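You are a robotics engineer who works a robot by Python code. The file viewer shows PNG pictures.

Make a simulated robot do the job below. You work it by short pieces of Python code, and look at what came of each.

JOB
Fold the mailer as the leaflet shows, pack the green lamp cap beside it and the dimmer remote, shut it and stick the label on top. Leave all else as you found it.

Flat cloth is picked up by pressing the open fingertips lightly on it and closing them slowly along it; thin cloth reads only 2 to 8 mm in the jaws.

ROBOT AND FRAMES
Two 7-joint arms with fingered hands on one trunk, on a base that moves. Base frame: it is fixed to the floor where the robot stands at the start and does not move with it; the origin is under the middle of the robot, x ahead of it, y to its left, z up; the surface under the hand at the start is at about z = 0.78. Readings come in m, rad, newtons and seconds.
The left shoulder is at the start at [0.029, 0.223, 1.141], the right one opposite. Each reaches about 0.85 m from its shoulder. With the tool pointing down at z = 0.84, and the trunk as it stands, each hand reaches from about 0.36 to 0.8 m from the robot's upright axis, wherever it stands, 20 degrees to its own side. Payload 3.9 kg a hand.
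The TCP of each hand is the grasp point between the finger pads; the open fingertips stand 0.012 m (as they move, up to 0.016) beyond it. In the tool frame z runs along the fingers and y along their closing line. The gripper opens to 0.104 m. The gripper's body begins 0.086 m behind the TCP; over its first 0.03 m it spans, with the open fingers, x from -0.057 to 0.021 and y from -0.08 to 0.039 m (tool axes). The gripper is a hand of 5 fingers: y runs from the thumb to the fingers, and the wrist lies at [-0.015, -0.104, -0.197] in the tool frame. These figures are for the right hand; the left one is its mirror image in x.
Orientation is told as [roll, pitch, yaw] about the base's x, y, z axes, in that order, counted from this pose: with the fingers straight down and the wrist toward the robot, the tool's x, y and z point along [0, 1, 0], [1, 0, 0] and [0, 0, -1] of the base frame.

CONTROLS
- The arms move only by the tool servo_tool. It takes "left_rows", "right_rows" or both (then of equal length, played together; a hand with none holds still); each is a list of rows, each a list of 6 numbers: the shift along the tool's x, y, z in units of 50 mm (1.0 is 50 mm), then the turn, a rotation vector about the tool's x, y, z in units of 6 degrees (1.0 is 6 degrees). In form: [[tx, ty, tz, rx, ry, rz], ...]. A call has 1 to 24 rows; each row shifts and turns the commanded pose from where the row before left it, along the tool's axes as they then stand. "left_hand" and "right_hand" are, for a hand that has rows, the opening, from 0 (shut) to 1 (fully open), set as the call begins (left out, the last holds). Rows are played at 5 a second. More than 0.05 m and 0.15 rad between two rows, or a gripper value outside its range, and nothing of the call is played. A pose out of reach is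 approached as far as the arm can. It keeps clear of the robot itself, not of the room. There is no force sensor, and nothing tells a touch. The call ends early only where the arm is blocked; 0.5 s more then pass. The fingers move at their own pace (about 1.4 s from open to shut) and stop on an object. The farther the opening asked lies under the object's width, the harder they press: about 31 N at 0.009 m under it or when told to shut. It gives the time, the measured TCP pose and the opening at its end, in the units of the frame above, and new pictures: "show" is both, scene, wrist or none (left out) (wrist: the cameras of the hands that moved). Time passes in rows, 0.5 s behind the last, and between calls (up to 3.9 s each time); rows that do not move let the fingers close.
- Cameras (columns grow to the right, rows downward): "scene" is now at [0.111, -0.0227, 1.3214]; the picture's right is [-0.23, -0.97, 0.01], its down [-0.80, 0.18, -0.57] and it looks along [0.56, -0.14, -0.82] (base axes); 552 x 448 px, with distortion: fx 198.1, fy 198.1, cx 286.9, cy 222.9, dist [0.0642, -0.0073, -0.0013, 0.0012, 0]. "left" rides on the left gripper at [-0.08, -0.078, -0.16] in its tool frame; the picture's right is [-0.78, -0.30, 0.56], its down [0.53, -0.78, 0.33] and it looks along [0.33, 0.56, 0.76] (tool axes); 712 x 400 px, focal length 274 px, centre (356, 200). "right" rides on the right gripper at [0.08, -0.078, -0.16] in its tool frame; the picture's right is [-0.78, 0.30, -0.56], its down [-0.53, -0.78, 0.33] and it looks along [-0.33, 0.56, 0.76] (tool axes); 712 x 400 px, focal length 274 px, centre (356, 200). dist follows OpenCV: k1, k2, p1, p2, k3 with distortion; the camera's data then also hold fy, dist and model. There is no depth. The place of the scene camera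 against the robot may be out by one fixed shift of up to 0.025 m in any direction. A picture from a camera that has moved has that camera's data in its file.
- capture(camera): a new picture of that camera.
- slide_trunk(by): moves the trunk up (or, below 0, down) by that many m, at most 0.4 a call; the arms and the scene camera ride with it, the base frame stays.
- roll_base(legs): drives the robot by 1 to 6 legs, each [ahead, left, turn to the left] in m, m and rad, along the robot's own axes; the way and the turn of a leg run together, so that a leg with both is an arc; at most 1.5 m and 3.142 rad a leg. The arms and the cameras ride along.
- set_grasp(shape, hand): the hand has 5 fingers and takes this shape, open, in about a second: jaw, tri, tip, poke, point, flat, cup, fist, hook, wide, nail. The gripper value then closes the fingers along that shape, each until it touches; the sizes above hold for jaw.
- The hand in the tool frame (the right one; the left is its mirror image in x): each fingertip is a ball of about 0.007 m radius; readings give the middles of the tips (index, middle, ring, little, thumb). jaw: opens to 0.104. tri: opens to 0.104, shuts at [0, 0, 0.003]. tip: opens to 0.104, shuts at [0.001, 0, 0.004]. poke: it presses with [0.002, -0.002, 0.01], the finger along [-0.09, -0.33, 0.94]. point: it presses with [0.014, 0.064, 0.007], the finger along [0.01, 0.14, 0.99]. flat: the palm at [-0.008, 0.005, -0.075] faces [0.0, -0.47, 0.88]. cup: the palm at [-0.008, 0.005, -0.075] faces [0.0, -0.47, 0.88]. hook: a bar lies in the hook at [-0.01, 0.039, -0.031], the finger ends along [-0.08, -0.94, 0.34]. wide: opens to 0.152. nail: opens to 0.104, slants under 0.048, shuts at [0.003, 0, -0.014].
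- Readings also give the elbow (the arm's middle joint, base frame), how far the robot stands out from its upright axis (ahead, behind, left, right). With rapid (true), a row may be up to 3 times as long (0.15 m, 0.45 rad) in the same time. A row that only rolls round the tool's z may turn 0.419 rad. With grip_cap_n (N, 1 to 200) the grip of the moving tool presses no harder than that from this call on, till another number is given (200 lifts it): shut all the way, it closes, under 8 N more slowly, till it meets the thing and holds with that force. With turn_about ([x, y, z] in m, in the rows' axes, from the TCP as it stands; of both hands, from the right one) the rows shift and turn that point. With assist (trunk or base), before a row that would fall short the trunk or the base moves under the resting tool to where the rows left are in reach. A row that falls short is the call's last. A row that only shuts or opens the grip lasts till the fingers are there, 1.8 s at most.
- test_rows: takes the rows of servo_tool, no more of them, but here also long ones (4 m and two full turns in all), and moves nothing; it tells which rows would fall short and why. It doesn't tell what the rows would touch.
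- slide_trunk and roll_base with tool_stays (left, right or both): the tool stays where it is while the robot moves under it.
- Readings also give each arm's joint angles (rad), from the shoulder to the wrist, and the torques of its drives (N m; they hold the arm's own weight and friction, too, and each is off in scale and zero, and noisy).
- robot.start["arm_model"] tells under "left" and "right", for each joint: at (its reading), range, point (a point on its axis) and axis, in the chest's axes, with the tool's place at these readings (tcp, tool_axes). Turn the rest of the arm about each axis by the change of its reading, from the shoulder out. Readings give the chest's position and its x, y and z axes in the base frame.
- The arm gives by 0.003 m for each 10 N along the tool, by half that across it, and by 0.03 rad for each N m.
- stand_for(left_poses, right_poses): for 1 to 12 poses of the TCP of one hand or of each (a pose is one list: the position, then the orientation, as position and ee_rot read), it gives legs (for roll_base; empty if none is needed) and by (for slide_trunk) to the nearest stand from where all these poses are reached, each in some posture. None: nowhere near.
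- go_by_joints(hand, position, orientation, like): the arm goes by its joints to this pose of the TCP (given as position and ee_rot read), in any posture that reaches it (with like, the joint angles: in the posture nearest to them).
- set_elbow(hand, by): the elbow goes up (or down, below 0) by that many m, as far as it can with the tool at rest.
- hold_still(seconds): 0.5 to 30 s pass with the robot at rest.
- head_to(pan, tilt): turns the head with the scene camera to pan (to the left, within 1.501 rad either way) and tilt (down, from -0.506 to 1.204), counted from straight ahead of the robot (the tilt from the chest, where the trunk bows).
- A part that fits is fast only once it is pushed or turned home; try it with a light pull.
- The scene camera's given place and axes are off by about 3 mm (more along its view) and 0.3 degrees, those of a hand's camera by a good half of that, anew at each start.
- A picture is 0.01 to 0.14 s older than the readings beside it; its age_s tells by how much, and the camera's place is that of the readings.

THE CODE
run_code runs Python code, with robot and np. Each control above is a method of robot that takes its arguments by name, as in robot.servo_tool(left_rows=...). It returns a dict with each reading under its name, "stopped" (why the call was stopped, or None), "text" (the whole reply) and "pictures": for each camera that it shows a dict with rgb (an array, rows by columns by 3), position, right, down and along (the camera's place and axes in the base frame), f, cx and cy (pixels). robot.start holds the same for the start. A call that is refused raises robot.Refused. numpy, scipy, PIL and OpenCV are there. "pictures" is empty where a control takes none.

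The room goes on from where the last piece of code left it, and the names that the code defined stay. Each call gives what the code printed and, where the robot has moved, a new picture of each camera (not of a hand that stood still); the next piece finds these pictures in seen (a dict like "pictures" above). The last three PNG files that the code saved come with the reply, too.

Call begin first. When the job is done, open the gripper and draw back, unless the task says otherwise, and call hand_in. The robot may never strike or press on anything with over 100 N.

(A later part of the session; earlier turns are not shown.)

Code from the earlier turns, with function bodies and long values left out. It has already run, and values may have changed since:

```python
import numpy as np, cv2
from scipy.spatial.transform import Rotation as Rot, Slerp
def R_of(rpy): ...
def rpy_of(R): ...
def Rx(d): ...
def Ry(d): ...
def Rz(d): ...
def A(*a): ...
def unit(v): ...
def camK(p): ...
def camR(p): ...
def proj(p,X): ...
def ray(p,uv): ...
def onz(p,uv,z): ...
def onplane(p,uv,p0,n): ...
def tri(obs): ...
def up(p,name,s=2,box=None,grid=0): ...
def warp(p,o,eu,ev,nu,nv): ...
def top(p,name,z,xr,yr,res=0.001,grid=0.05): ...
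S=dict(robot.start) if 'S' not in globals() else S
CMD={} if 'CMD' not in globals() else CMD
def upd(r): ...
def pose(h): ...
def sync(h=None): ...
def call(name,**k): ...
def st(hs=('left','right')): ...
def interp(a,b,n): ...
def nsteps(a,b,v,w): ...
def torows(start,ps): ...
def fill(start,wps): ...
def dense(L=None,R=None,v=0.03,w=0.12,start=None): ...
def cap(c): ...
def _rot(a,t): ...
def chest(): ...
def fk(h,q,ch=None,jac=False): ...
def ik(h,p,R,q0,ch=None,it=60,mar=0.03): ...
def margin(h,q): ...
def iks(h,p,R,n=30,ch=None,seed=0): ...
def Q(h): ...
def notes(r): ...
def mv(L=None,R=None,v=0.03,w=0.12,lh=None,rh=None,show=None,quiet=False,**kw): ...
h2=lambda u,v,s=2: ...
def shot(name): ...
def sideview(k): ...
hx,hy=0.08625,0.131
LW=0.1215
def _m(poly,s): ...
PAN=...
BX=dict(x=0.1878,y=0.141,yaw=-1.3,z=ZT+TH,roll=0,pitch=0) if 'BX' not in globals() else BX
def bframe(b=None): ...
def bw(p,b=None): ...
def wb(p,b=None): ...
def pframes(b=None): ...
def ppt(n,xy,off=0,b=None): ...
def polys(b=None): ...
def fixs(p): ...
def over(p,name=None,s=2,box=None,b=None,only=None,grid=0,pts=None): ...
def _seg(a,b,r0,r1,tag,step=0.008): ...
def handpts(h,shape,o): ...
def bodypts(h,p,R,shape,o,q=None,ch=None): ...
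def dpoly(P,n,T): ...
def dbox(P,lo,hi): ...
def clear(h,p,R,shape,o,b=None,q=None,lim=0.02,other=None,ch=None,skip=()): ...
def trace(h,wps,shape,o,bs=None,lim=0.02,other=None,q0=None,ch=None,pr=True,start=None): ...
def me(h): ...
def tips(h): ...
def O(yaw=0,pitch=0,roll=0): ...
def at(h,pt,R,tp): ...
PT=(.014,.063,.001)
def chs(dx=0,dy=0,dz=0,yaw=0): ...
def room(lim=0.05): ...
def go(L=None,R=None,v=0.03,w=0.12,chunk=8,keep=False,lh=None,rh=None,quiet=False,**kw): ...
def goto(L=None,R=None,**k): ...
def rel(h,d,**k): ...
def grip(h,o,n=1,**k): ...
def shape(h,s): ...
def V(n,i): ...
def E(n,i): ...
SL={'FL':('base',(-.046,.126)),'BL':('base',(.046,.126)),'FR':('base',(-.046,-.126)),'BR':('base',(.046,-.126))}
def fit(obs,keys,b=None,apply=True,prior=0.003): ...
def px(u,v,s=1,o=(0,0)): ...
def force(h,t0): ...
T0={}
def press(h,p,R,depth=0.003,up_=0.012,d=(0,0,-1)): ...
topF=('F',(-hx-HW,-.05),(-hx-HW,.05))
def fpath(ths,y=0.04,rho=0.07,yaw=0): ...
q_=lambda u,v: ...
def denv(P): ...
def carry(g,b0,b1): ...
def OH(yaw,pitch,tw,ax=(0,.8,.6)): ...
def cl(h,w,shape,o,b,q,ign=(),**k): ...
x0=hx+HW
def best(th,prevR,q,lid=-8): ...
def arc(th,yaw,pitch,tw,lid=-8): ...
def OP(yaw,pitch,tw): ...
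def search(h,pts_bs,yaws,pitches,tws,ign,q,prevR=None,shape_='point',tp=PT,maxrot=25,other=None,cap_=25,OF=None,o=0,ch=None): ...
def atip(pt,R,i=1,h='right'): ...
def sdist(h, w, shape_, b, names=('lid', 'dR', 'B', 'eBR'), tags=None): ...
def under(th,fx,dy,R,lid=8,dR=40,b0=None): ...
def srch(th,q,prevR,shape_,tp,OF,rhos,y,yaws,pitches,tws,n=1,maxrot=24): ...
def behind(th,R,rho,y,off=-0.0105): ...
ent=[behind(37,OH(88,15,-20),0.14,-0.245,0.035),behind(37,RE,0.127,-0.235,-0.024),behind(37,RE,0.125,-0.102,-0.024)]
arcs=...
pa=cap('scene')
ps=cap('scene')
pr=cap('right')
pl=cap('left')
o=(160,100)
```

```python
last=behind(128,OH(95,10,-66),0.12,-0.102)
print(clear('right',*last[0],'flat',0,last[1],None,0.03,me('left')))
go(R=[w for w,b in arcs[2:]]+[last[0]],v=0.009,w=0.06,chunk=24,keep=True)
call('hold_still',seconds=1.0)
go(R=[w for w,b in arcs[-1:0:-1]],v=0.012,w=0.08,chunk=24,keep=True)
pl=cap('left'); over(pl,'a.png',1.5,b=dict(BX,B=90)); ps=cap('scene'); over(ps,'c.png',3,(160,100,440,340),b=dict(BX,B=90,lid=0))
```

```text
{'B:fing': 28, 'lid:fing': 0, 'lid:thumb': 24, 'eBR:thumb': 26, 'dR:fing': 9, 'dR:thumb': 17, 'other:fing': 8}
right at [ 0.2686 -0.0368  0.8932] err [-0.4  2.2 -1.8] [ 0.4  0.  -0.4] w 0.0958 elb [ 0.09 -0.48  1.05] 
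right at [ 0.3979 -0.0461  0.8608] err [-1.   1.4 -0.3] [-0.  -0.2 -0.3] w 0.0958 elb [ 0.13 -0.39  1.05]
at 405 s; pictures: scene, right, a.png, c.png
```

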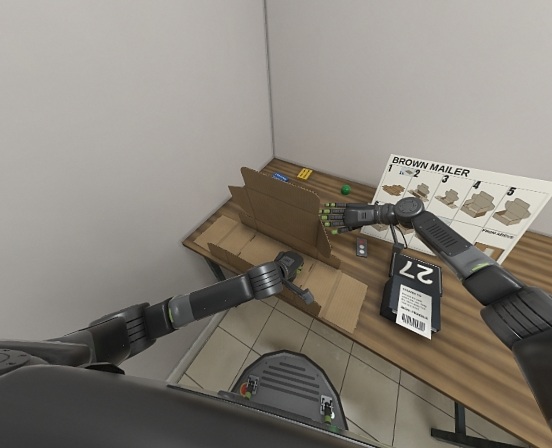

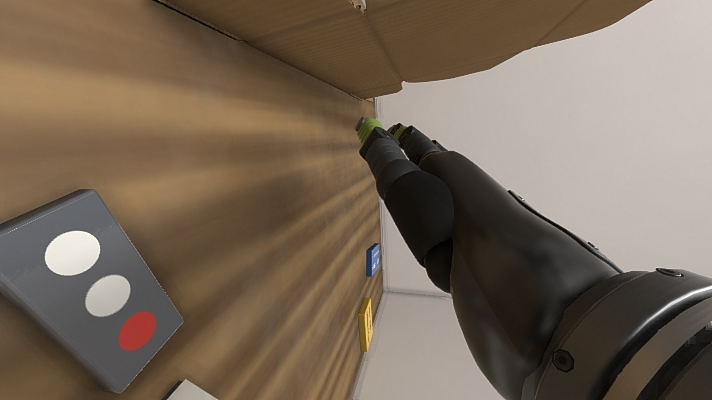

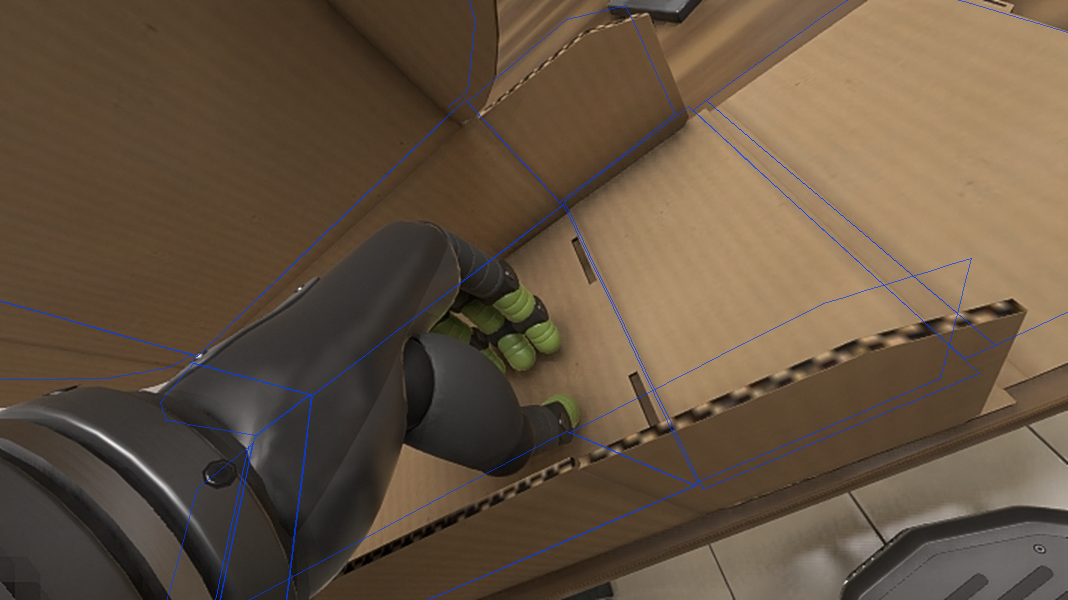

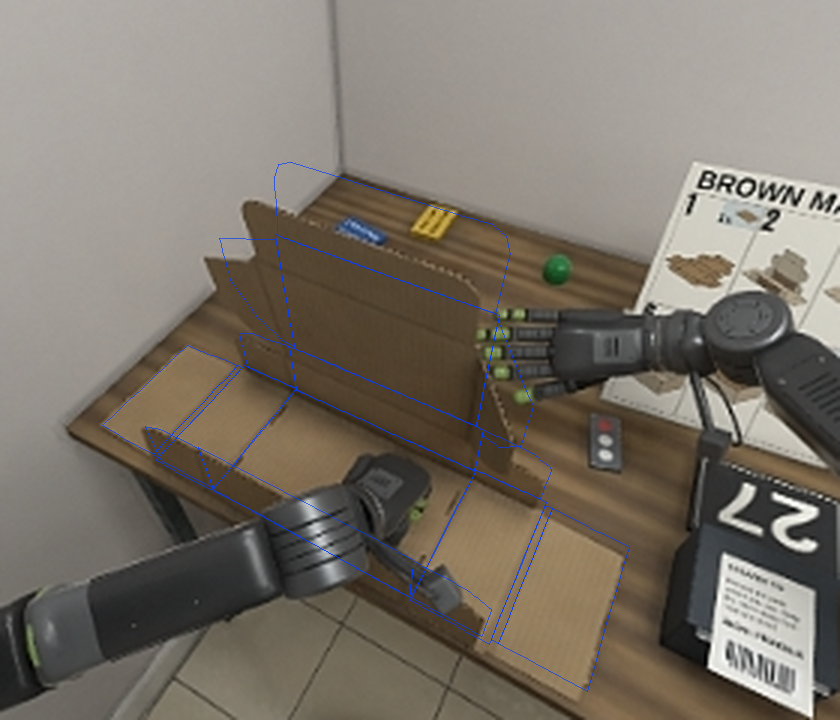

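```python
k=1.5; o=(160,100)
fit([(pl,SL['BR'],px(585,260,k)),(pl,V('eBR',2),px(645,15,k)),(pl,V('eBR',1),px(688,117,k)),(pl,V('dR',0),px(466,122,k)),(pl,E('dR',2),px(496,40,k)),(pl,topF,px(620,443,k)),(pl,topF,px(420,532,k)),(pl,V('oR',2),px(705,108,k)),(ps,V('dL',4),px(206,258,3,o)),(ps,V('iR',1),px(580,696,3,o)),(ps,V('iL',2),px(188,347,3,o)),(ps,V('iL',1),px(102,426,3,o)),(ps,V('dR',4),px(516,440,3,o))],['x','y','yaw','B','lid','dR','F'],dict(BX,B=96,lid=4))
def HS_(h,yaw,s=0,tw=0):
    y,s=np.radians(yaw),np.radians(s); z=A(np.cos(y)*np.cos(s),np.sin(y)*np.cos(s),-np.sin(s)); yy=A(np.sin(y),-np.cos(y),0)*(1 if h=='right' else -1)
    return np.c_[np.cross(yy,z),yy,z]@Rz(tw)
oth=me('left')
def wrench(b,play,s=15,dep=0.025,fx=0.112):
    p=ppt('dR',(x0+fx,-LW-dep),-0.001,b); return (p,HS_('right',b['yaw']+90-b['dR']+play,s))
w0=wrench(BX,0); zt=w0[1][:,2]
out=[(CMD['right'][0]+A(-0.01,-0.13,0.03),OH(90,15,-30)),(A(0.27,-0.24,0.99),O(50,30))]
trace('right',out,'flat',0,BX,lim=0.025,other=oth)
ap=[(w0[0]-zt*0.09,w0[1]),w0]
q=trace('right',ap,'jaw',0.3,BX,lim=0.025,other=oth,start=out[-1])
bs=[dict(BX,B=np.interp(d,[-15,44],[88,BX['B']]),lid=np.interp(d,[-15,44],[-3,BX['lid']]),dR=d) for d in (30,15,0,-12)]
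ww=[wrench(b,15) for b in bs]
trace('right',ww,'jaw',0.05,bs,lim=0.025,other=oth,start=w0,q0=q)
```

```text
fit {'x': 0.1698, 'y': 0.1194, 'yaw': -3.2, 'B': 97.3, 'lid': -1.5, 'dR': 45.3, 'F': 92.7} res px [1.4 2.2 0.9 4.6 0.  0.9 1.9 1.4 1.3 2.  0.3 0.1 0.7]
0 [ 0.389 -0.177  0.891] e 0.000 m 0.87 [ 0.9  0.8 -1.   1.3  2.  -0.9 -1.7] {}
1 [ 0.27 -0.24  0.99] e 0.000 m 0.34 [ 0.6  1.5 -1.   2.2  0.7 -0.2  0.6] {}
0 [ 0.144 -0.08   1.003] e 0.003 m 0.03 [ 0.5  0.5 -1.5  2.4  2.2  2.  -0.4] {'dR:thumb': 23}
1 [ 0.209 -0.023  0.979] e 0.000 m 0.06 [ 0.6  0.4 -1.4  2.1  2.4  1.8 -0.3] {'dR:fing': 11, 'dR:thumb': 14, 'other:wrist': -13, 'other:palm': 8, 'other:fore': 10, 'lid:fing': 22, 'lid:thumb': 25, 'dR:palm': 10}
0 [ 0.222 -0.027  0.981] e 0.000 m 0.25 [ 0.7  0.8 -1.4  2.2  2.6  1.1 -0.2] {'lid:fing': 11, 'lid:thumb': 20, 'dR:fing': 0, 'dR:palm': 20, 'dR:thumb': -1}
1 [ 0.237 -0.031  0.982] e 0.000 m 0.21 [ 0.8  0.9 -1.4  2.1  2.7  0.6 -0.2] {'lid:fing': 11, 'lid:thumb': 19, 'dR:fing': -1, 'dR:palm': 19, 'dR:thumb': 0}
2 [ 0.253 -0.032  0.982] e 0.000 m 0.22 [ 0.9  0.9 -1.4  1.9  2.6  0.2 -0.1] {'lid:fing': 11, 'lid:thumb': 19, 'dR:fing': -1, 'dR:palm': 19, 'dR:thumb': 0}
3 [ 0.265 -0.032  0.982] e 0.000 m 0.27 [ 0.9  0.9 -1.3  1.7  2.6 -0.2 -0.1] {'lid:fing': 10, 'lid:thumb': 19, 'dR:fing': -1, 'dR:palm': 18, 'dR:thumb': 1}
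at 405 s; pictures: none, as the robot has not moved
```

```python
go(R=out,v=0.02,chunk=4); shape('right','jaw')
rel('left',(0.006,0,0.025),keep=True,v=0.008,quiet=True)
hold=(bw((-0.015,0.03,0.0115)),O(BX['yaw']+5,3))
go(L=[(hold[0]+A(0,0,0.02),hold[1])],v=0.02,lh=0.3)
r=call('roll_base',legs=[[-0.045,0.005,0.0]],tool_stays='both'); sync(); print(notes(r),S['robot x, y, heading'])
press('left',*hold,depth=0.006); oth=me('left')
def wrench(b,play,s=15,tw=0,dep=0.025,fx=0.115):
    p=ppt('dR',(x0+fx,-LW-dep),-0.001,b); return (p,HS_('right',b['yaw']+90-b['dR']+play,s,tw))
for s,tw in ((25,0),(35,0)):
    print(s,tw); w0=wrench(BX,5,s,tw); zt=unit(w0[1][:,2]*[1,1,0]); ap=[(w0[0]-zt*0.08,w0[1]),w0]
    q=trace('right',ap,'jaw',0.3,BX,lim=0.02,other=oth)
    trace('right',[wrench(b,15,s,tw) for b in bs],'jaw',0.05,bs,lim=0.02,other=oth,start=w0,q0=q)
```

```text
right at [ 0.2722 -0.2411  0.9888] err [ 2.2 -1.1 -1.2] [0.2 0.2 0.1] w 0.0958 elb [-0.02 -0.62  1.19] 
left at [0.1577 0.1497 0.8122] err [ 1.2 -0.5 -2.3] [-0.2 -0.3  0.1] w 0.0295 elb [-0.21  0.34  0.99] 
[] [-0.2552, -0.1165, 0.264]
left at [0.1558 0.1497 0.7957] err [-0.7 -0.5  7.2] [0.  0.4 0. ] w 0.0305 elb [-0.22  0.31  0.98] 
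left pressing at [0.1558 0.1497 0.7957] tips z [0.7926 0.793  0.7964 0.8087 0.7917] F [-3.3  0.9 14.6]
25 0
0 [ 0.153 -0.081  0.982] e 0.000 m 0.12 [-0.3 -0.2 -0.5  2.3 -0.8 -1.   1.7] {'cab:upper': -88, 'cab:fore': -93, 'dR:thumb': 19}
1 [ 0.208 -0.023  0.982] e 0.000 m 0.12 [-0.1 -0.3 -0.5  2.1 -0.8 -1.   1.7] {'dR:fing': 13, 'dR:thumb': 11, 'dR:palm': 14}
0 [ 0.222 -0.027  0.984] e 0.000 m 0.23 [ 0.1  0.1 -0.4  2.1 -0.  -1.   1.5] {'lid:fing': 11, 'lid:thumb': 20, 'dR:fing': -1, 'dR:thumb': -1, 'cab:upper': 16, 'cab:fore': 11}
1 [ 0.237 -0.03   0.985] e 0.000 m 0.42 [ 0.2  0.4 -0.4  2.   0.5 -0.8  1.3] {'lid:fing': 10, 'lid:thumb': 20, 'dR:fing': -1, 'dR:thumb': 0, 'cab:upper': -14, 'cab:fore': -11}
2 [ 0.253 -0.032  0.985] e 0.000 m 0.58 [ 0.4  0.6 -0.5  1.8  1.  -0.7  1. ] {'lid:fing': 10, 'lid:thumb': 19, 'dR:fing': -1, 'dR:palm': 20, 'dR:thumb': 1}
3 [ 0.265 -0.032  0.985] e 0.000 m 0.79 [ 0.6  0.6 -0.6  1.6  1.5 -0.8  0.6] {'lid:fing': 9, 'lid:thumb': 19, 'dR:fing': -1, 'dR:palm': 19, 'dR:thumb': 2}
35 0
0 [ 0.153 -0.081  0.982] e 0.000 m 0.10 [-0.   0.  -0.7  2.4 -0.8 -1.4  1.8] {'cab:fore': -77, 'cab:upper': -72, 'dR:thumb': 20}
1 [ 0.208 -0.023  0.982] e 0.000 m 0.21 [ 0.2 -0.1 -0.6  2.1 -0.7 -1.4  1.8] {'dR:fing': 13, 'dR:thumb': 11, 'lid:fing': 20, 'dR:palm': 17}
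0 [ 0.222 -0.027  0.984] e 0.000 m 0.35 [ 0.2  0.2 -0.5  2.2 -0.1 -1.2  1.5] {'lid:fing': 10, 'dR:fing': -1, 'dR:thumb': 3, 'cab:upper': 15, 'cab:fore': 12}
1 [ 0.237 -0.03   0.985] e 0.000 m 0.40 [ 0.3  0.3 -0.4  2.1  0.4 -1.1  1.3] {'lid:fing': 10, 'lid:thumb': 20, 'dR:fing': -1, 'dR:thumb': 3, 'cab:upper': 11, 'cab:fore': 15}
2 [ 0.253 -0.032  0.985] e 0.000 m 0.54 [ 0.5  0.5 -0.5  1.9  0.9 -0.9  1. ] {'lid:fing': 9, 'lid:thumb': 19, 'dR:fing': -1, 'dR:thumb': 3}
3 [ 0.265 -0.032  0.985] e 0.000 m 0.74 [ 0.6  0.5 -0.5  1.7  1.2 -0.9  0.7] {'lid:fing': 9, 'lid:thumb': 19, 'dR:fing': -1, 'dR:palm': 20, 'dR:thumb': 3}
at 419 s; pictures: scene, right, left
```

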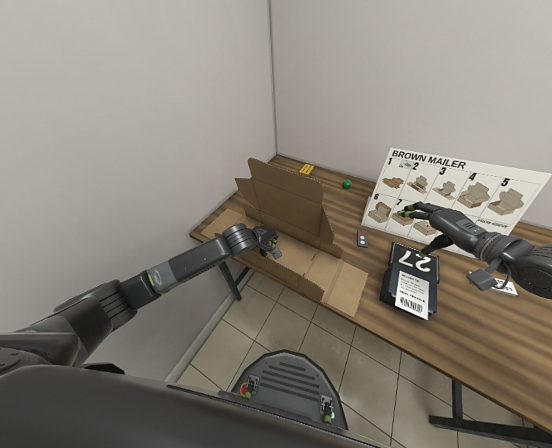

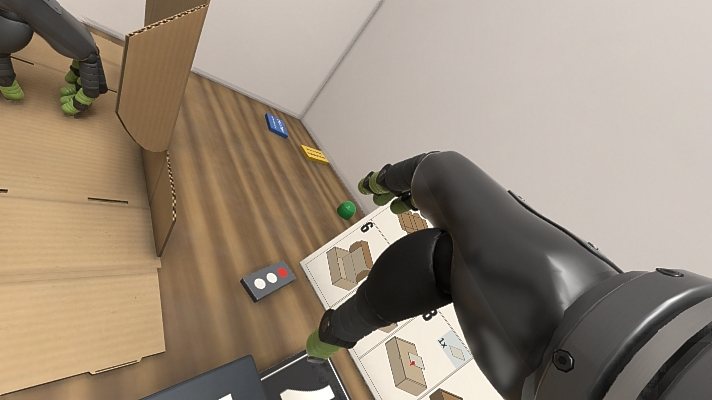

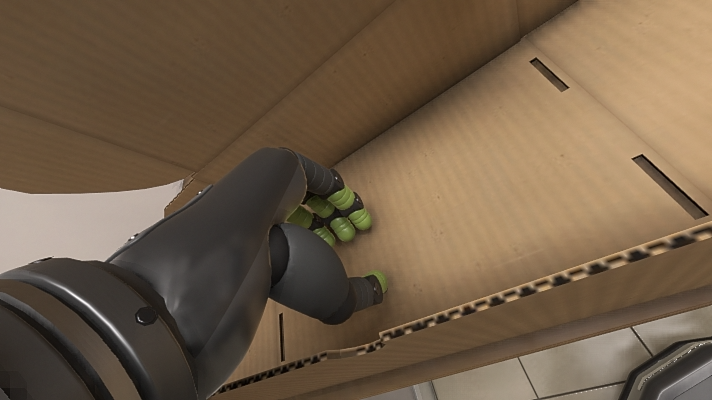

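```python
def wr(yaw,fwd,dep,s=25,z=0.985):
    return (bw((hx-fwd,-LW-dep,0))*[1,1,0]+A(0,0,z),HS_('right',BX['yaw']+yaw,s))
print(wb(ppt('dR',(x0+0.11,-LW),0)),wb(ppt('dR',(x0+0.11,-LW-0.08),0)))
seq=[wr(95,0.05,0.125),wr(95,0.045,0.02)]
q=trace('right',seq,'jaw',1.0,BX,lim=0.04,other=oth)
trace('right',[wr(95,0.0,0.02),wr(125,-0.005,0.02)],'jaw',0.05,[dict(BX,B=90,lid=0,dR=0),dict(BX,B=90,lid=0,dR=-15)],lim=0.04,other=oth,start=seq[-1],q0=q)
```

```text
[ 0.064  -0.1215  0.1962] [ 0.0074 -0.1778  0.1905]
0 [ 0.192 -0.129  0.985] e 0.000 m 0.32 [ 0.1  1.  -0.5  2.2  0.6 -0.5  1.6] {'cab:upper': 36, 'cab:fore': 31}
1 [ 0.203 -0.024  0.985] e 0.000 m 0.33 [ 0.3  0.6 -0.6  2.1  0.4 -0.7  1.6] {'cab:upper': 18, 'cab:fore': 13, 'dR:thumb': -6, 'lid:fing': 28, 'dR:fing': 28}
0 [ 0.248 -0.027  0.985] e 0.000 m 0.47 [ 0.4  0.6 -0.6  1.9  0.6 -0.7  1.5] {'lid:fing': 7, 'lid:thumb': 14, 'dR:fing': 0, 'dR:palm': 9, 'dR:thumb': 4}
1 [ 0.253 -0.027  0.985] e 0.000 m 0.65 [ 0.8  0.7 -0.9  1.5  1.9 -0.7  0.3] {'lid:fing': 4, 'lid:thumb': 16, 'dR:fing': -3, 'dR:palm': 20, 'dR:thumb': -4}
at 419 s; pictures: none, as the robot has not moved
```

```python
seq=[wr(97,0.052,0.135,32),wr(97,0.052,0.035,32)]
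trace('right',seq,'jaw',1.0,BX,lim=0.04,other=oth)
goto(R=seq[:1],chunk=2,v=0.02,w=0.1); st('right'); print(room(0.12))
```

```text
0 [ 0.19  -0.139  0.985] e 0.000 m 0.29 [ 0.3  1.1 -0.6  2.2  0.7 -0.5  1.6] {}
1 [ 0.195 -0.039  0.985] e 0.000 m 0.30 [ 0.4  0.7 -0.7  2.1  0.5 -0.8  1.6] {'dR:thumb': 7, 'lid:fing': 27, 'dR:fing': 26}
right at [ 0.1884 -0.1383  0.9849] err [-1.3  0.3 -0.1] [-0.1 -0.  -0.1] w 0.0995 elb [-0.05 -0.58  1.06] 
right p [ 0.1915 -0.1366  0.9851] rpy [57.9 -0.1  3.7] w 0.0995 jaw q [ 0.25  1.05 -0.56  2.22  0.68 -0.56  1.57] elb [-0.052 -0.582  1.059]
t 424.8 base [-0.2552, -0.1166, 0.264] chest [-0.2786, -0.1211, 1.2217]
{'left:wallL': 107, 'right:cab': 66}
at 425 s; pictures: scene, right
```

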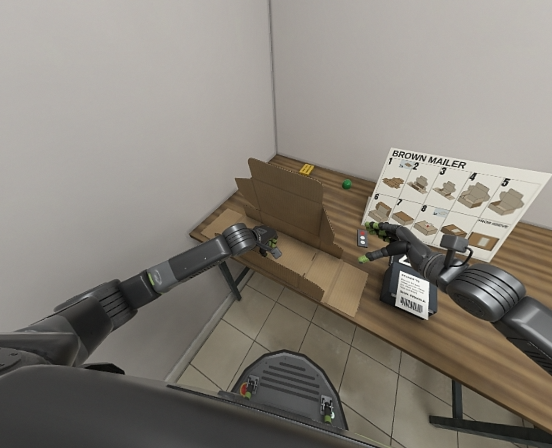

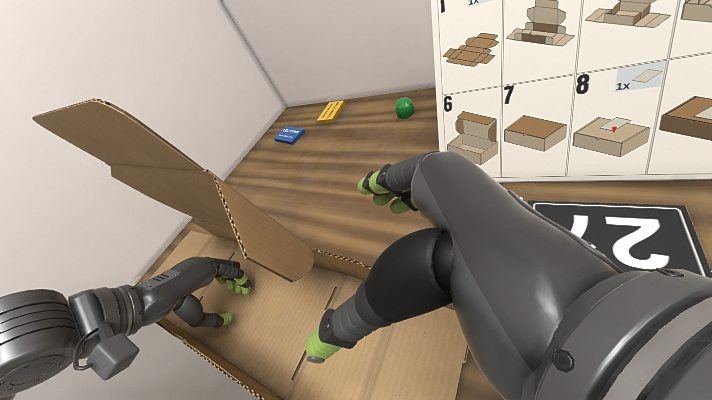

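```python
goto(R=seq[1:],chunk=3,v=0.012); print(room(0.08))
pa=cap('right')
go(R=[wr(97,0.028,0.028,32)],v=0.006,keep=True)
go(R=[wr(100,0.012,0.02,32)],v=0.004,keep=True,rh=0.55,grip_cap_n=8)
pb=cap('right')
go(R=[wr(105,0.002,0.02,30)],v=0.003,keep=True,rh=0.08)
grip('right',0.08,3)
pc=cap('right')
up(np.vstack([p['rgb'][50:330,60:560] for p in (pa,pb,pc)]),'a.png',1.3)
```

```text
right at [ 0.1954 -0.0414  0.9871] err [ 0.1 -2.6  2.1] [ 0.4  0.1 -0.1] w 0.0995 elb [-0.02 -0.49  0.99] 
{'right:cab': 52}
right at [ 0.2193 -0.0329  0.9821] err [-0.3  0.2 -2.9] [-0.  -0.1  0.6] w 0.0995 elb [ 0.   -0.48  0.99] 
right at [ 0.2348 -0.0273  0.9852] err [-1.2 -1.3  0.2] [-0.1 -0.1  0.1] w 0.0562 elb [ 0.02 -0.47  1.  ] 
right at [ 0.2476 -0.0278  0.9838] err [ 1.6 -1.2 -1.2] [-0.2 -0.1  0.3] w 0.0288 elb [ 0.03 -0.48  1.02]
at 435 s; pictures: scene, right, a.png
```

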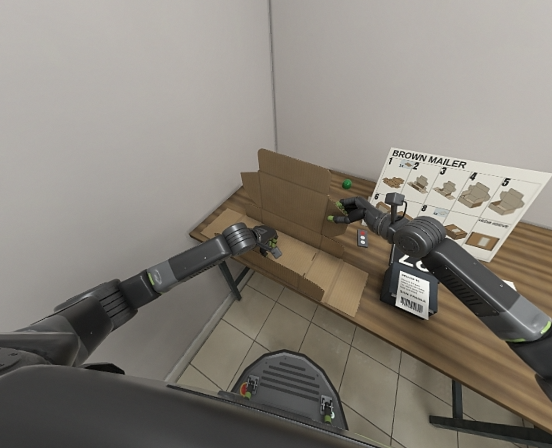

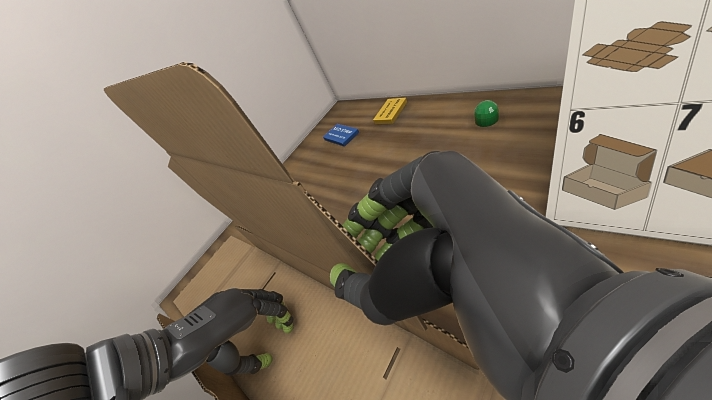

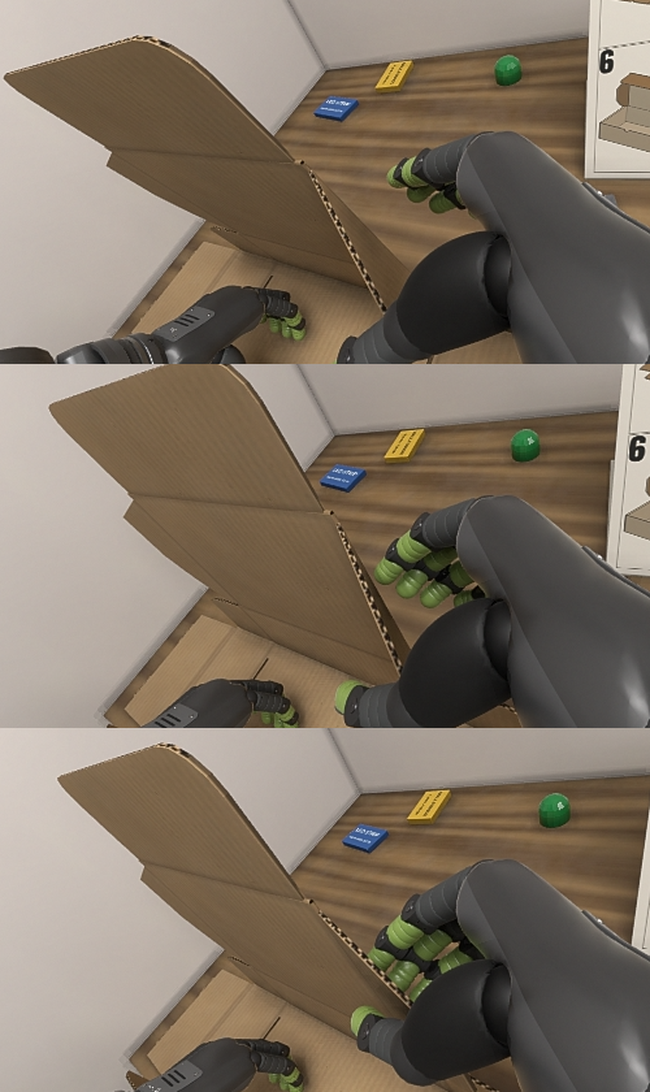

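```python
print(S['right_width'])
go(R=[wr(128,-0.012,0.02,28)],v=0.004,w=0.04,keep=True,rh=0.05,grip_cap_n=12); grip('right',0.05,3); print(S['right_width'])
pa=cap('right')
go(R=[wr(102,-0.002,0.025,30)],v=0.004,w=0.06,keep=True,rh=0.7)
go(R=[wr(97,0.0,0.13,32)],v=0.015,keep=True)
pr=cap('right'); pl=cap('left'); ps=cap('scene')
up(pa,'b.png',1.5,(60,50,560,330)); over(pr,'a.png',2,(0,0,500,400),b=dict(BX,B=90,lid=0,dR=0))
```

```text
0.0193
right at [ 0.2596 -0.0265  0.9829] err [-0.4  0.9 -2.1] [-0.2 -0.2 -0.1] w 0.0052 elb [ 0.07 -0.45  1.04] 
0.0057
right at [ 0.2488 -0.031   0.9845] err [-0.9  0.8 -0.5] [0.1 0.1 0.1] w 0.0716 elb [ 0.03 -0.49  1.03] 
right at [ 0.2416 -0.1373  0.985 ] err [-0.3 -0.8  0. ] [ 0.2 -0.   0.4] w 0.0721 elb [-0.02 -0.57  1.08]
at 444 s; pictures: scene, right, b.png, a.png
```

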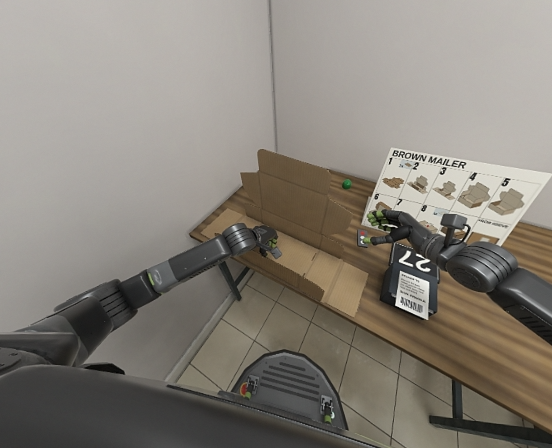

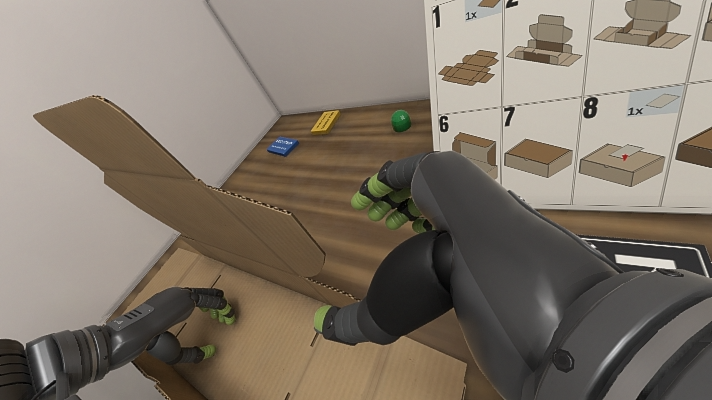

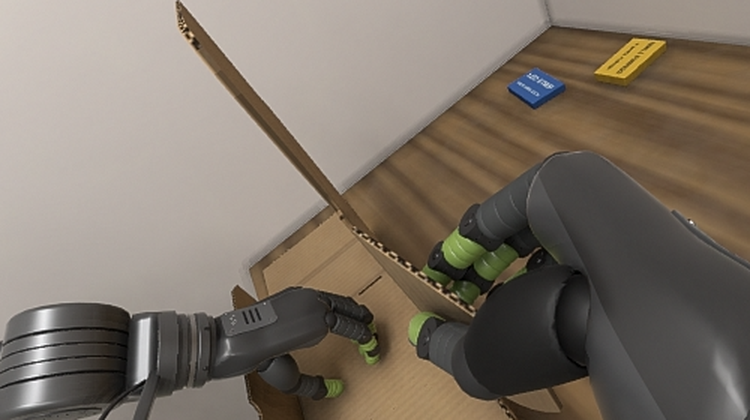

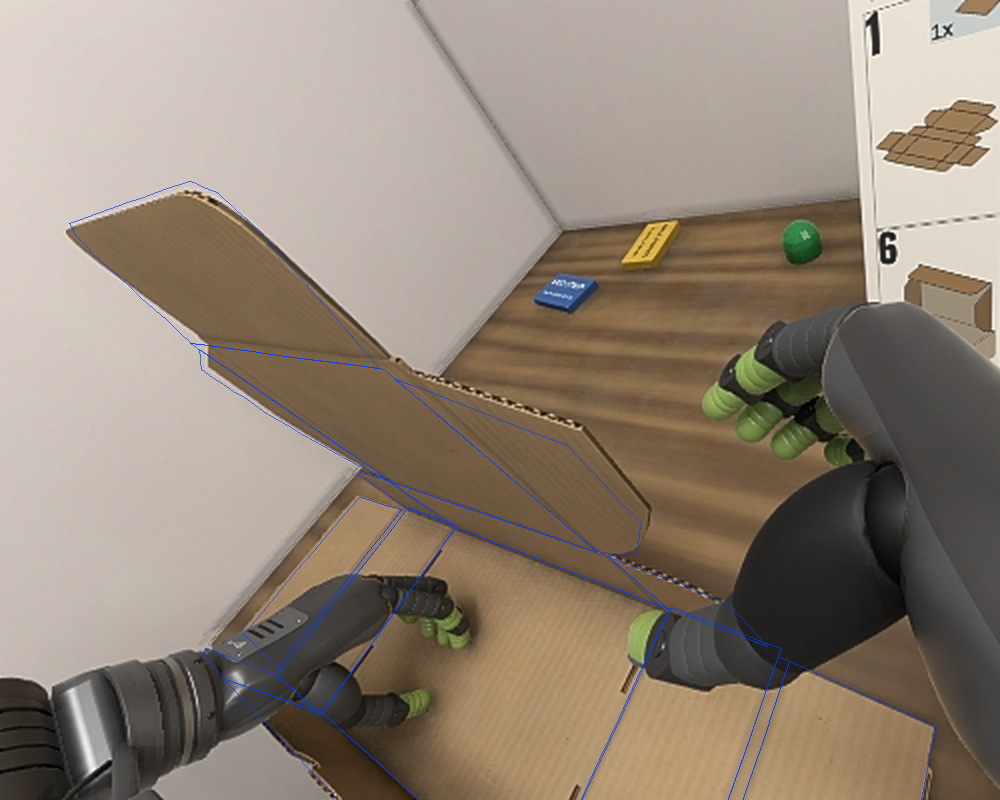

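```python
fit([(pr,V('dR',4),px(580,425,2)),(pr,V('dR',3),px(650,510,2)),(pr,V('lid',1),px(397,359,2)),(pr,V('dL',4),px(209,362,2)),(pr,V('dR',0),px(608,553,2)),(ps,V('dL',4),(241,173)),(pr,V('iR',2),px(934,728,2))],['B','lid','dR'],dict(BX,B=90,lid=0,dR=0))
lib7=r'''
FAX=unit((0.006,0.037,0.071))
def OP(h,yaw,pitch,tw,ax=FAX):
    a=np.array(ax)*([-1,1,1] if h=='left' else 1); return O(yaw,pitch)@_rot(unit(a),np.radians(tw))
_HP={}
def hp(h,shape_,o):
    k=(h,shape_,round(o,2))
    if k not in _HP: _HP[k]=handpts(h,shape_,o)
    return _HP[k]
def score(h,w,shape_,o,b,T,tp,cp,other,envm=0.010):
    P0_,r,t=hp(h,shape_,o); tpm=np.array(tp)*([-1,1,1] if h=='left' else 1); tipm=np.linalg.norm(P0_-tpm,axis=1)<0.016; P=w[0]+P0_@w[1].T; best=(9,'')
    for n in PAN:
        d=dpoly(P,n,T)-r
        if n in cp: d=np.where(tipm,9,d+np.where(t=='fing',0.008,0))
        elif n=='base' or b.get(n,0)==0 and n[0] in 'osi': d=np.where(tipm,d+0.006,d)
        i=d.argmin()
        if d[i]<best[0]: best=(d[i],n+':'+t[i])
    for n,d in denv(P).items():
        d=d-r-(envm if n!='table' else 0); i=d.argmin()
        if d[i]<best[0]: best=(d[i],n+':'+t[i])
    if other is not None:
        d=(np.linalg.norm(P[::2,None]-other[0][None,::2],axis=2)-other[1][None,::2]).min(1)-r[::2]-0.012; i=d.argmin()
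        if d[i]<best[0]: best=(d[i],'other:'+t[::2][i])
    return best
def planner(h,shape_,tp,steps,yaws,pitches,tws,other=None,o=0,capm=0.014,maxrot=30,OF=None,ch=None,pr=True,pref=None):
    OF=OF or (lambda y,p,t:OP(h,y,p,t)); G=[(y,p,t) for y in yaws for p in pitches for t in tws]; Rs=[OF(*g) for g in G]
    qs=Rot.from_matrix(np.array(Rs)).as_quat(); D=np.degrees(2*np.arccos(np.clip(np.abs(qs@qs.T),0,1)))
    C=[]; info=[]; qn=Q(h)
    for k,(pt,b,cp) in enumerate(steps):
        T=pframes(b); c=np.full(len(G),1e3); inf=[None]*len(G)
        for i,R in enumerate(Rs):
            w=at(h,pt,R,tp); s,why=score(h,w,shape_,o,b,T,tp,cp,other)
            if s<-0.008: continue
            q,e=ik(h,*w,qn,ch,it=25)
            if e>1e-3: continue
            m=margin(h,q); P,r,t=bodypts(h,*w,shape_,o,q,ch); a=(t=='fore')|(t=='upper'); de=denv(P[a]); s2=min((de[n]-r[a]).min() for n in ('cab','wallL','block','table','leaflet'))-0.02
            s3=min((dpoly(P[a],n,T)-r[a]).min() for n in ('lid','tuck','dL','dR','F','iL','iR'))-0.005
            if min(s2,s3)<s: s,why=min(s2,s3),'arm'
            c[i]=(max(0,capm-s)*1000)**2/10+max(0,0.35-m)*40+(pref(G[i],k) if pref else 0); inf[i]=(w,round(s*1000),why,round(m,2))
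        C.append(c); info.append(inf)
    Tm=np.where(D>maxrot,1e3,(D/15)**2); acc=C[0]; bk=[]
    for c in C[1:]:
        M=acc[:,None]+Tm; bk.append(M.argmin(0)); acc=M.min(0)+c
    i=acc.argmin(); idx=[i]
    if acc[i]>=1e3: print('NO PLAN',[int((c<1e3).sum()) for c in C]); return None
    for b_ in bk[::-1]: i=b_[i]; idx.append(i)
    idx=idx[::-1]
    if pr:
        for k,i in enumerate(idx): print(k,G[i],info[k][i][0][0].round(3),info[k][i][1:])
    return [info[k][i][0] for k,i in enumerate(idx)]
def earpt(n,phi,rad=0.06,hgt=0.045,gap=0.0,b=None):
    b=dict(BX if b is None else b,**{n:phi}); sx=-1 if n[1]=='F' else 1; sy=1 if n[2]=='L' else -1
    return ppt(n,(sx*(hx+hgt),sy*(hy-.001+rad)),-0.0095-gap,b),b,(n,)
'''
open('lib7.py','w').write(lib7); exec(lib7)
import time; t0=time.time()
oth=me('left')
stF=[earpt('eFR',0,gap=0.02)]+[earpt('eFR',a) for a in (0,25,50,75,100,125)]
pF=planner('right','point',PT,stF,range(0,121,15),(-10,5,20),(-20,0,20),oth)
b2=dict(BX,eFR=90)
stB=[earpt('eBR',0,0.11,gap=0.012,b=b2),earpt('eBR',0,0.066,gap=0.012,b=b2)]+[earpt('eBR',a,0.066,b=b2) for a in (0,25,50,75,100,125)]
pB=planner('right','point',PT,stB,range(45,136,15),(5,20,35),(-40,-20,0,20),oth)
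print(time.time()-t0)
```

```text
fit {'B': 89.0, 'lid': -0.8, 'dR': -2.6} res px [0.4 1.2 1.  0.8 6.  1.7 1. ]
0 (75, 20, -20) [ 0.063 -0.124  0.813] (16, 'eFR:curl', 0.38)
1 (75, 20, -20) [ 0.083 -0.125  0.812] (9, 'eFR:fing', 0.44)
2 (75, 20, -20) [ 0.109 -0.125  0.811] (14, 'eFR:fing', 0.51)
3 (75, 20, -20) [ 0.133 -0.114  0.81 ] (18, 'eFR:fing', 0.59)
4 (75, 20, -20) [ 0.15  -0.094  0.809] (19, 'eFR:fing', 0.65)
5 (75, 20, -20) [ 0.156 -0.068  0.809] (19, 'eFR:fing', 0.69)
6 (75, 20, -20) [ 0.152 -0.042  0.809] (16, 'eFR:fing', 0.71)
0 (120, 5, 20) [ 0.292 -0.185  0.824] (32, 'block:thumb', 0.62)
1 (120, 5, 20) [ 0.294 -0.141  0.824] (24, 'eBR:thumb', 0.66)
2 (120, 5, 20) [ 0.282 -0.14   0.824] (13, 'eBR:fing', 0.68)
3 (105, 5, 0) [ 0.256 -0.135  0.824] (14, 'eBR:fing', 0.89)
4 (75, 5, -20) [ 0.219 -0.125  0.827] (14, 'eBR:fing', 0.81)
5 (60, 5, -40) [ 0.205 -0.1    0.834] (15, 'eBR:fing', 0.66)
6 (60, 20, -40) [ 0.202 -0.071  0.822] (12, 'eFR:fing', 0.68)
7 (60, 20, -40) [ 0.21  -0.043  0.822] (10, 'eFR:fing', 0.74)
18.66628098487854
at 444 s; pictures: none, as the robot has not moved
```

```python
lib8=r'''
def safe(h,wps,shape_=None,o=None,b=None,mm=8,ign=(),other=True,start=None):
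    shape_=shape_ or S[h+'_shape']; o=min(1,S[h+'_width']/.104) if o is None else o
    oth_=me('left' if h=='right' else 'right') if other is True else other
    q=Q(h); cur=pose(h) if start is None else start; worst={}; bad=[]
    for i,w in enumerate(fill(cur,wps)):
        for p,R in interp(cur,w,nsteps(cur,w,0.012,0.1)):
            q,e=ik(h,p,R,q)
            if e>2e-3: bad.append('reach%d'%i)
            for k,v in clear(h,p,R,shape_,o,b,q,0.025,oth_).items():
                if not any(k.startswith(x) for x in ign) and v<worst.get(k,(99,))[0]: worst[k]=(v,i)
        cur=w
    low={k:v for k,v in worst.items() if v[0]<mm}
    if low or bad: raise RuntimeError('unsafe %s %s'%(low,set(bad)))
    return wps
def G_(h,wps,precise=False,**k):
    return (goto if precise else go)(**{('L' if h=='left' else 'R'):wps},**k)
def lift(w,dz,dx=0,dy=0): return (w[0]+A(dx,dy,dz),w[1])
'''
open('lib8.py','w').write(lib8); exec(lib8)
wp=safe('right',[(A(0.17,-0.17,0.98),O(70,20)),lift(pF[0],0.1)],'point')
shape('right','point')
go(R=wp,chunk=4); goto(R=safe('right',[pF[0]],'point'),v=0.02)
go(R=pF[1:],v=0.008,w=0.06,chunk=24,keep=True); call('hold_still',seconds=0.7)
pa=cap('left')
go(R=pF[-2:2:-1],v=0.012,chunk=24,keep=True)
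pl=cap('left'); over(pa,'a.png',1.5,b=dict(BX,eFR=125)); over(pl,'b.png',1.5,b=dict(BX,eFR=90))
```

```text
right at [ 0.0633 -0.1211  0.9109] err [ 0.3  2.9 -2.3] [-0.3 -0.1 -0.2] w 0.0002 elb [-0.01 -0.58  1.11] 
right at [ 0.0629 -0.1251  0.8138] err [-0.1 -1.1  0.6] [-0.2 -0.   0.4] w 0.0002 elb [-0.02 -0.56  1.07] 
right at [ 0.1527 -0.0486  0.8118] err [ 1.  -6.4  2.5] [ 1.1 -0.1 -0.1] w 0.0958 elb [ 0.06 -0.49  1.07] 
right at [ 0.1327 -0.1144  0.8101] err [-0.3 -0.6  0.1] [ 0.1 -0.2 -0.4] w 0.0 elb [ 0.04 -0.54  1.1 ]
at 462 s; pictures: scene, right, a.png, b.png
```

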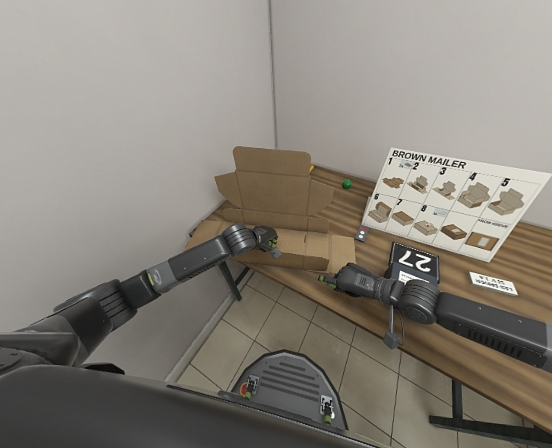

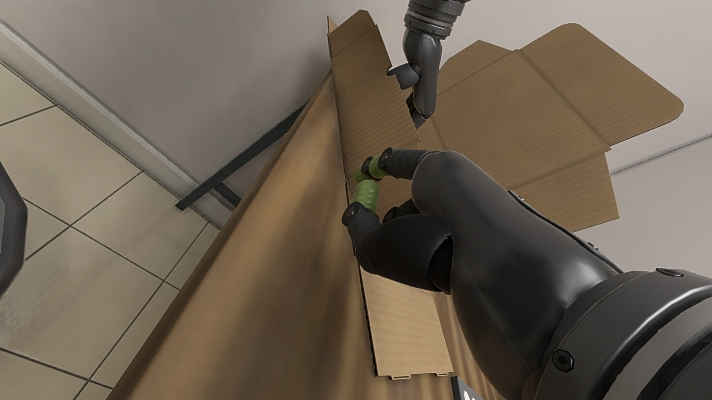

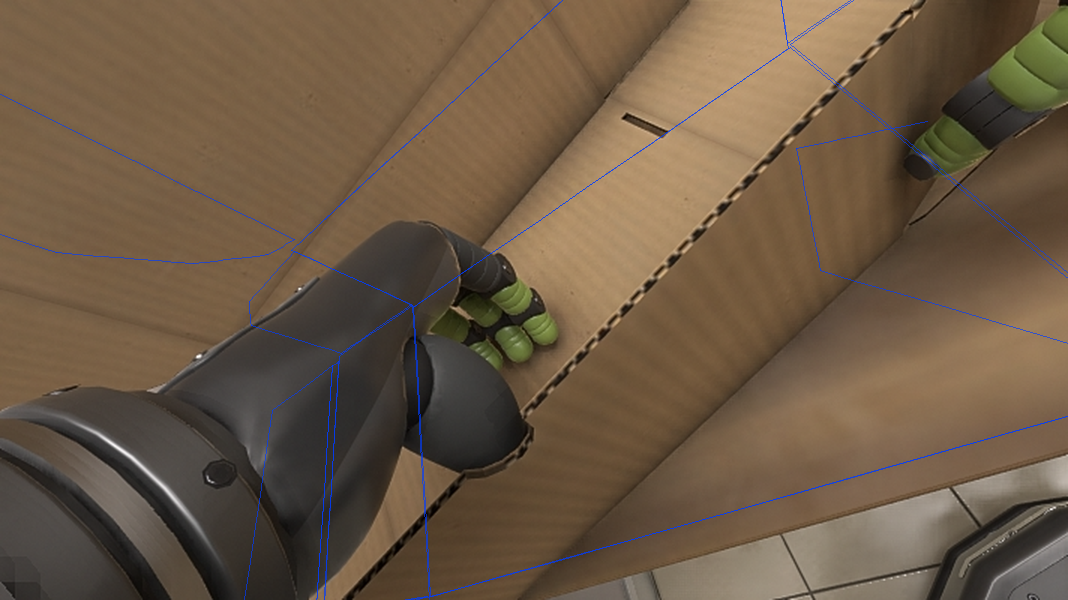

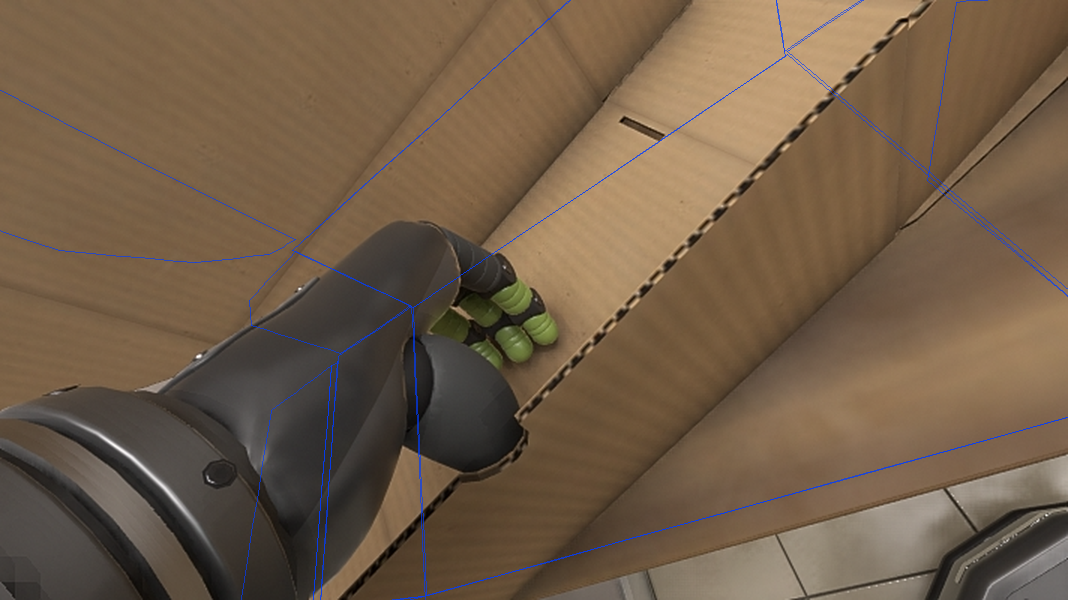

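```python
rel('right',(-0.01,-0.02,0.02),v=0.015,quiet=True); 
go(R=[(A(0.17,-0.17,0.98),O(45,15))],v=0.02,chunk=4)
pr=cap('right'); pl=cap('left'); ps=cap('scene'); up(pr,'a.png',2,(0,0,560,400)); up(ps,'b.png',4,(170,130,430,330))
```

```text
right at [ 0.1702 -0.1721  0.9822] err [ 0.2 -2.1  2.2] [-0.1  0.3 -0.1] w 0.0 elb [-0.   -0.58  1.12]
at 467 s; pictures: scene, right, a.png, b.png
```

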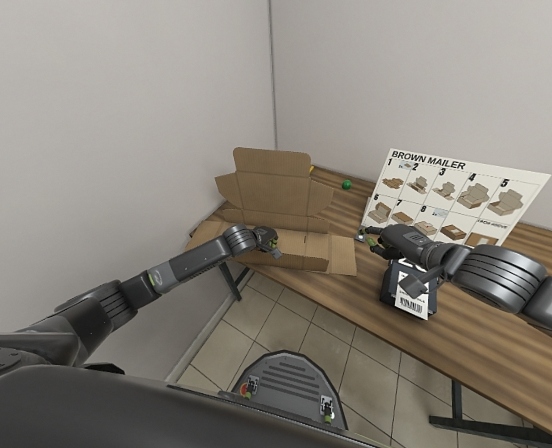

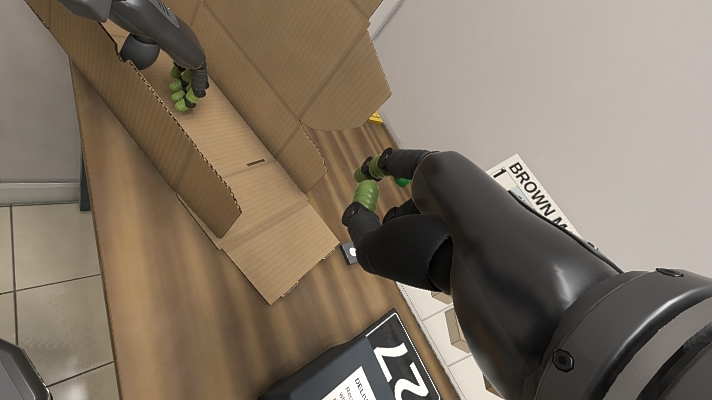

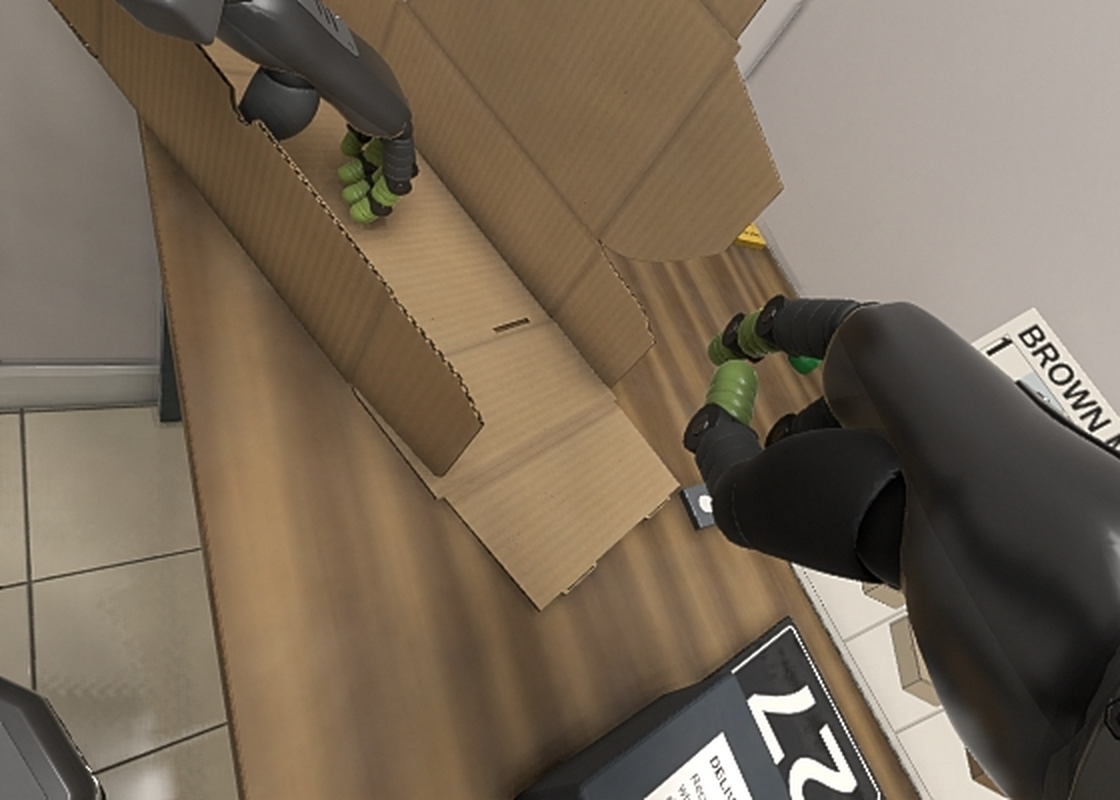

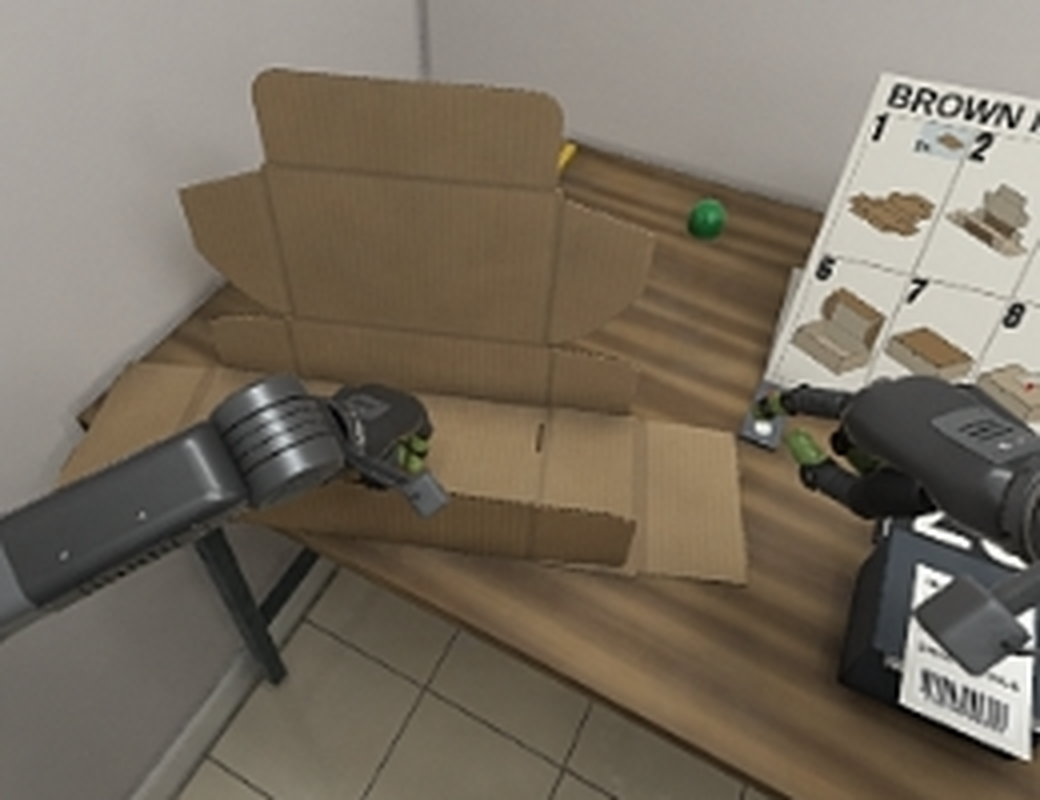

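```python
import inspect
obs=[(pr,SL['BR'],px(511,325,2)),(pr,V('iR',1),px(540,610,2)),(pr,V('iR',2),px(680,488,2)),(pr,V('eFR',2),px(483,424,2)),(pr,V('eBR',2),px(654,342,2)),(pr,V('dR',4),px(783,187,2)),
(ps,V('dL',4),px(180,189,4,(170,130))),(ps,V('dR',4),px(655,234,4,(170,130))),(ps,V('iR',1),px(746,583,4,(170,130))),(ps,V('iR',2),px(737,432,4,(170,130))),(ps,SL['BR'],px(540,438,4,(170,130))),(ps,V('iL',2),px(131,364,4,(170,130)))]
BX.update(x=.185,y=.14,yaw=22)
fit(obs,['x','y','yaw','eFR','eBR'])
print(BX)
over(ps,'a.png',2); over(pr,'b.png',2); over(pl,'c.png',2)
st()
```

```text
fit {'x': 0.1858, 'y': 0.1589, 'yaw': 18.3, 'eFR': 2.6, 'eBR': -2.1} res px [0.4 0.8 1.3 1.2 0.1 0.6 0.9 1.8 1.4 0.3 0.9 0.6]
{'x': 0.1858, 'y': 0.1589, 'yaw': 18.3, 'z': 0.783, 'roll': 0, 'pitch': 0, 'F': 92.7, 'B': 89.0, 'lid': -0.8, 'oR': 0, 'dR': -2.6, 'tuck': -8.3, 'eFR': 2.6, 'eBR': -2.1}
left p [0.1569 0.1501 0.7956] rpy [ 0.  -2.5  1.5] w 0.0317 jaw q [ 0.45  0.62 -0.85  1.82  0.32 -1.08  0.68] elb [-0.218  0.313  0.983]
right p [ 0.1702 -0.1721  0.9822] rpy [  0.2 -14.7  44.9] w 0.0 point q [ 0.73  1.15 -0.93  2.38  0.67 -0.95  0.74] elb [-0.    -0.582  1.121]
t 466.6 base [-0.2553, -0.1166, 0.264] chest [-0.2798, -0.1224, 1.2241]
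at 467 s; pictures: a.png, b.png, c.png
```

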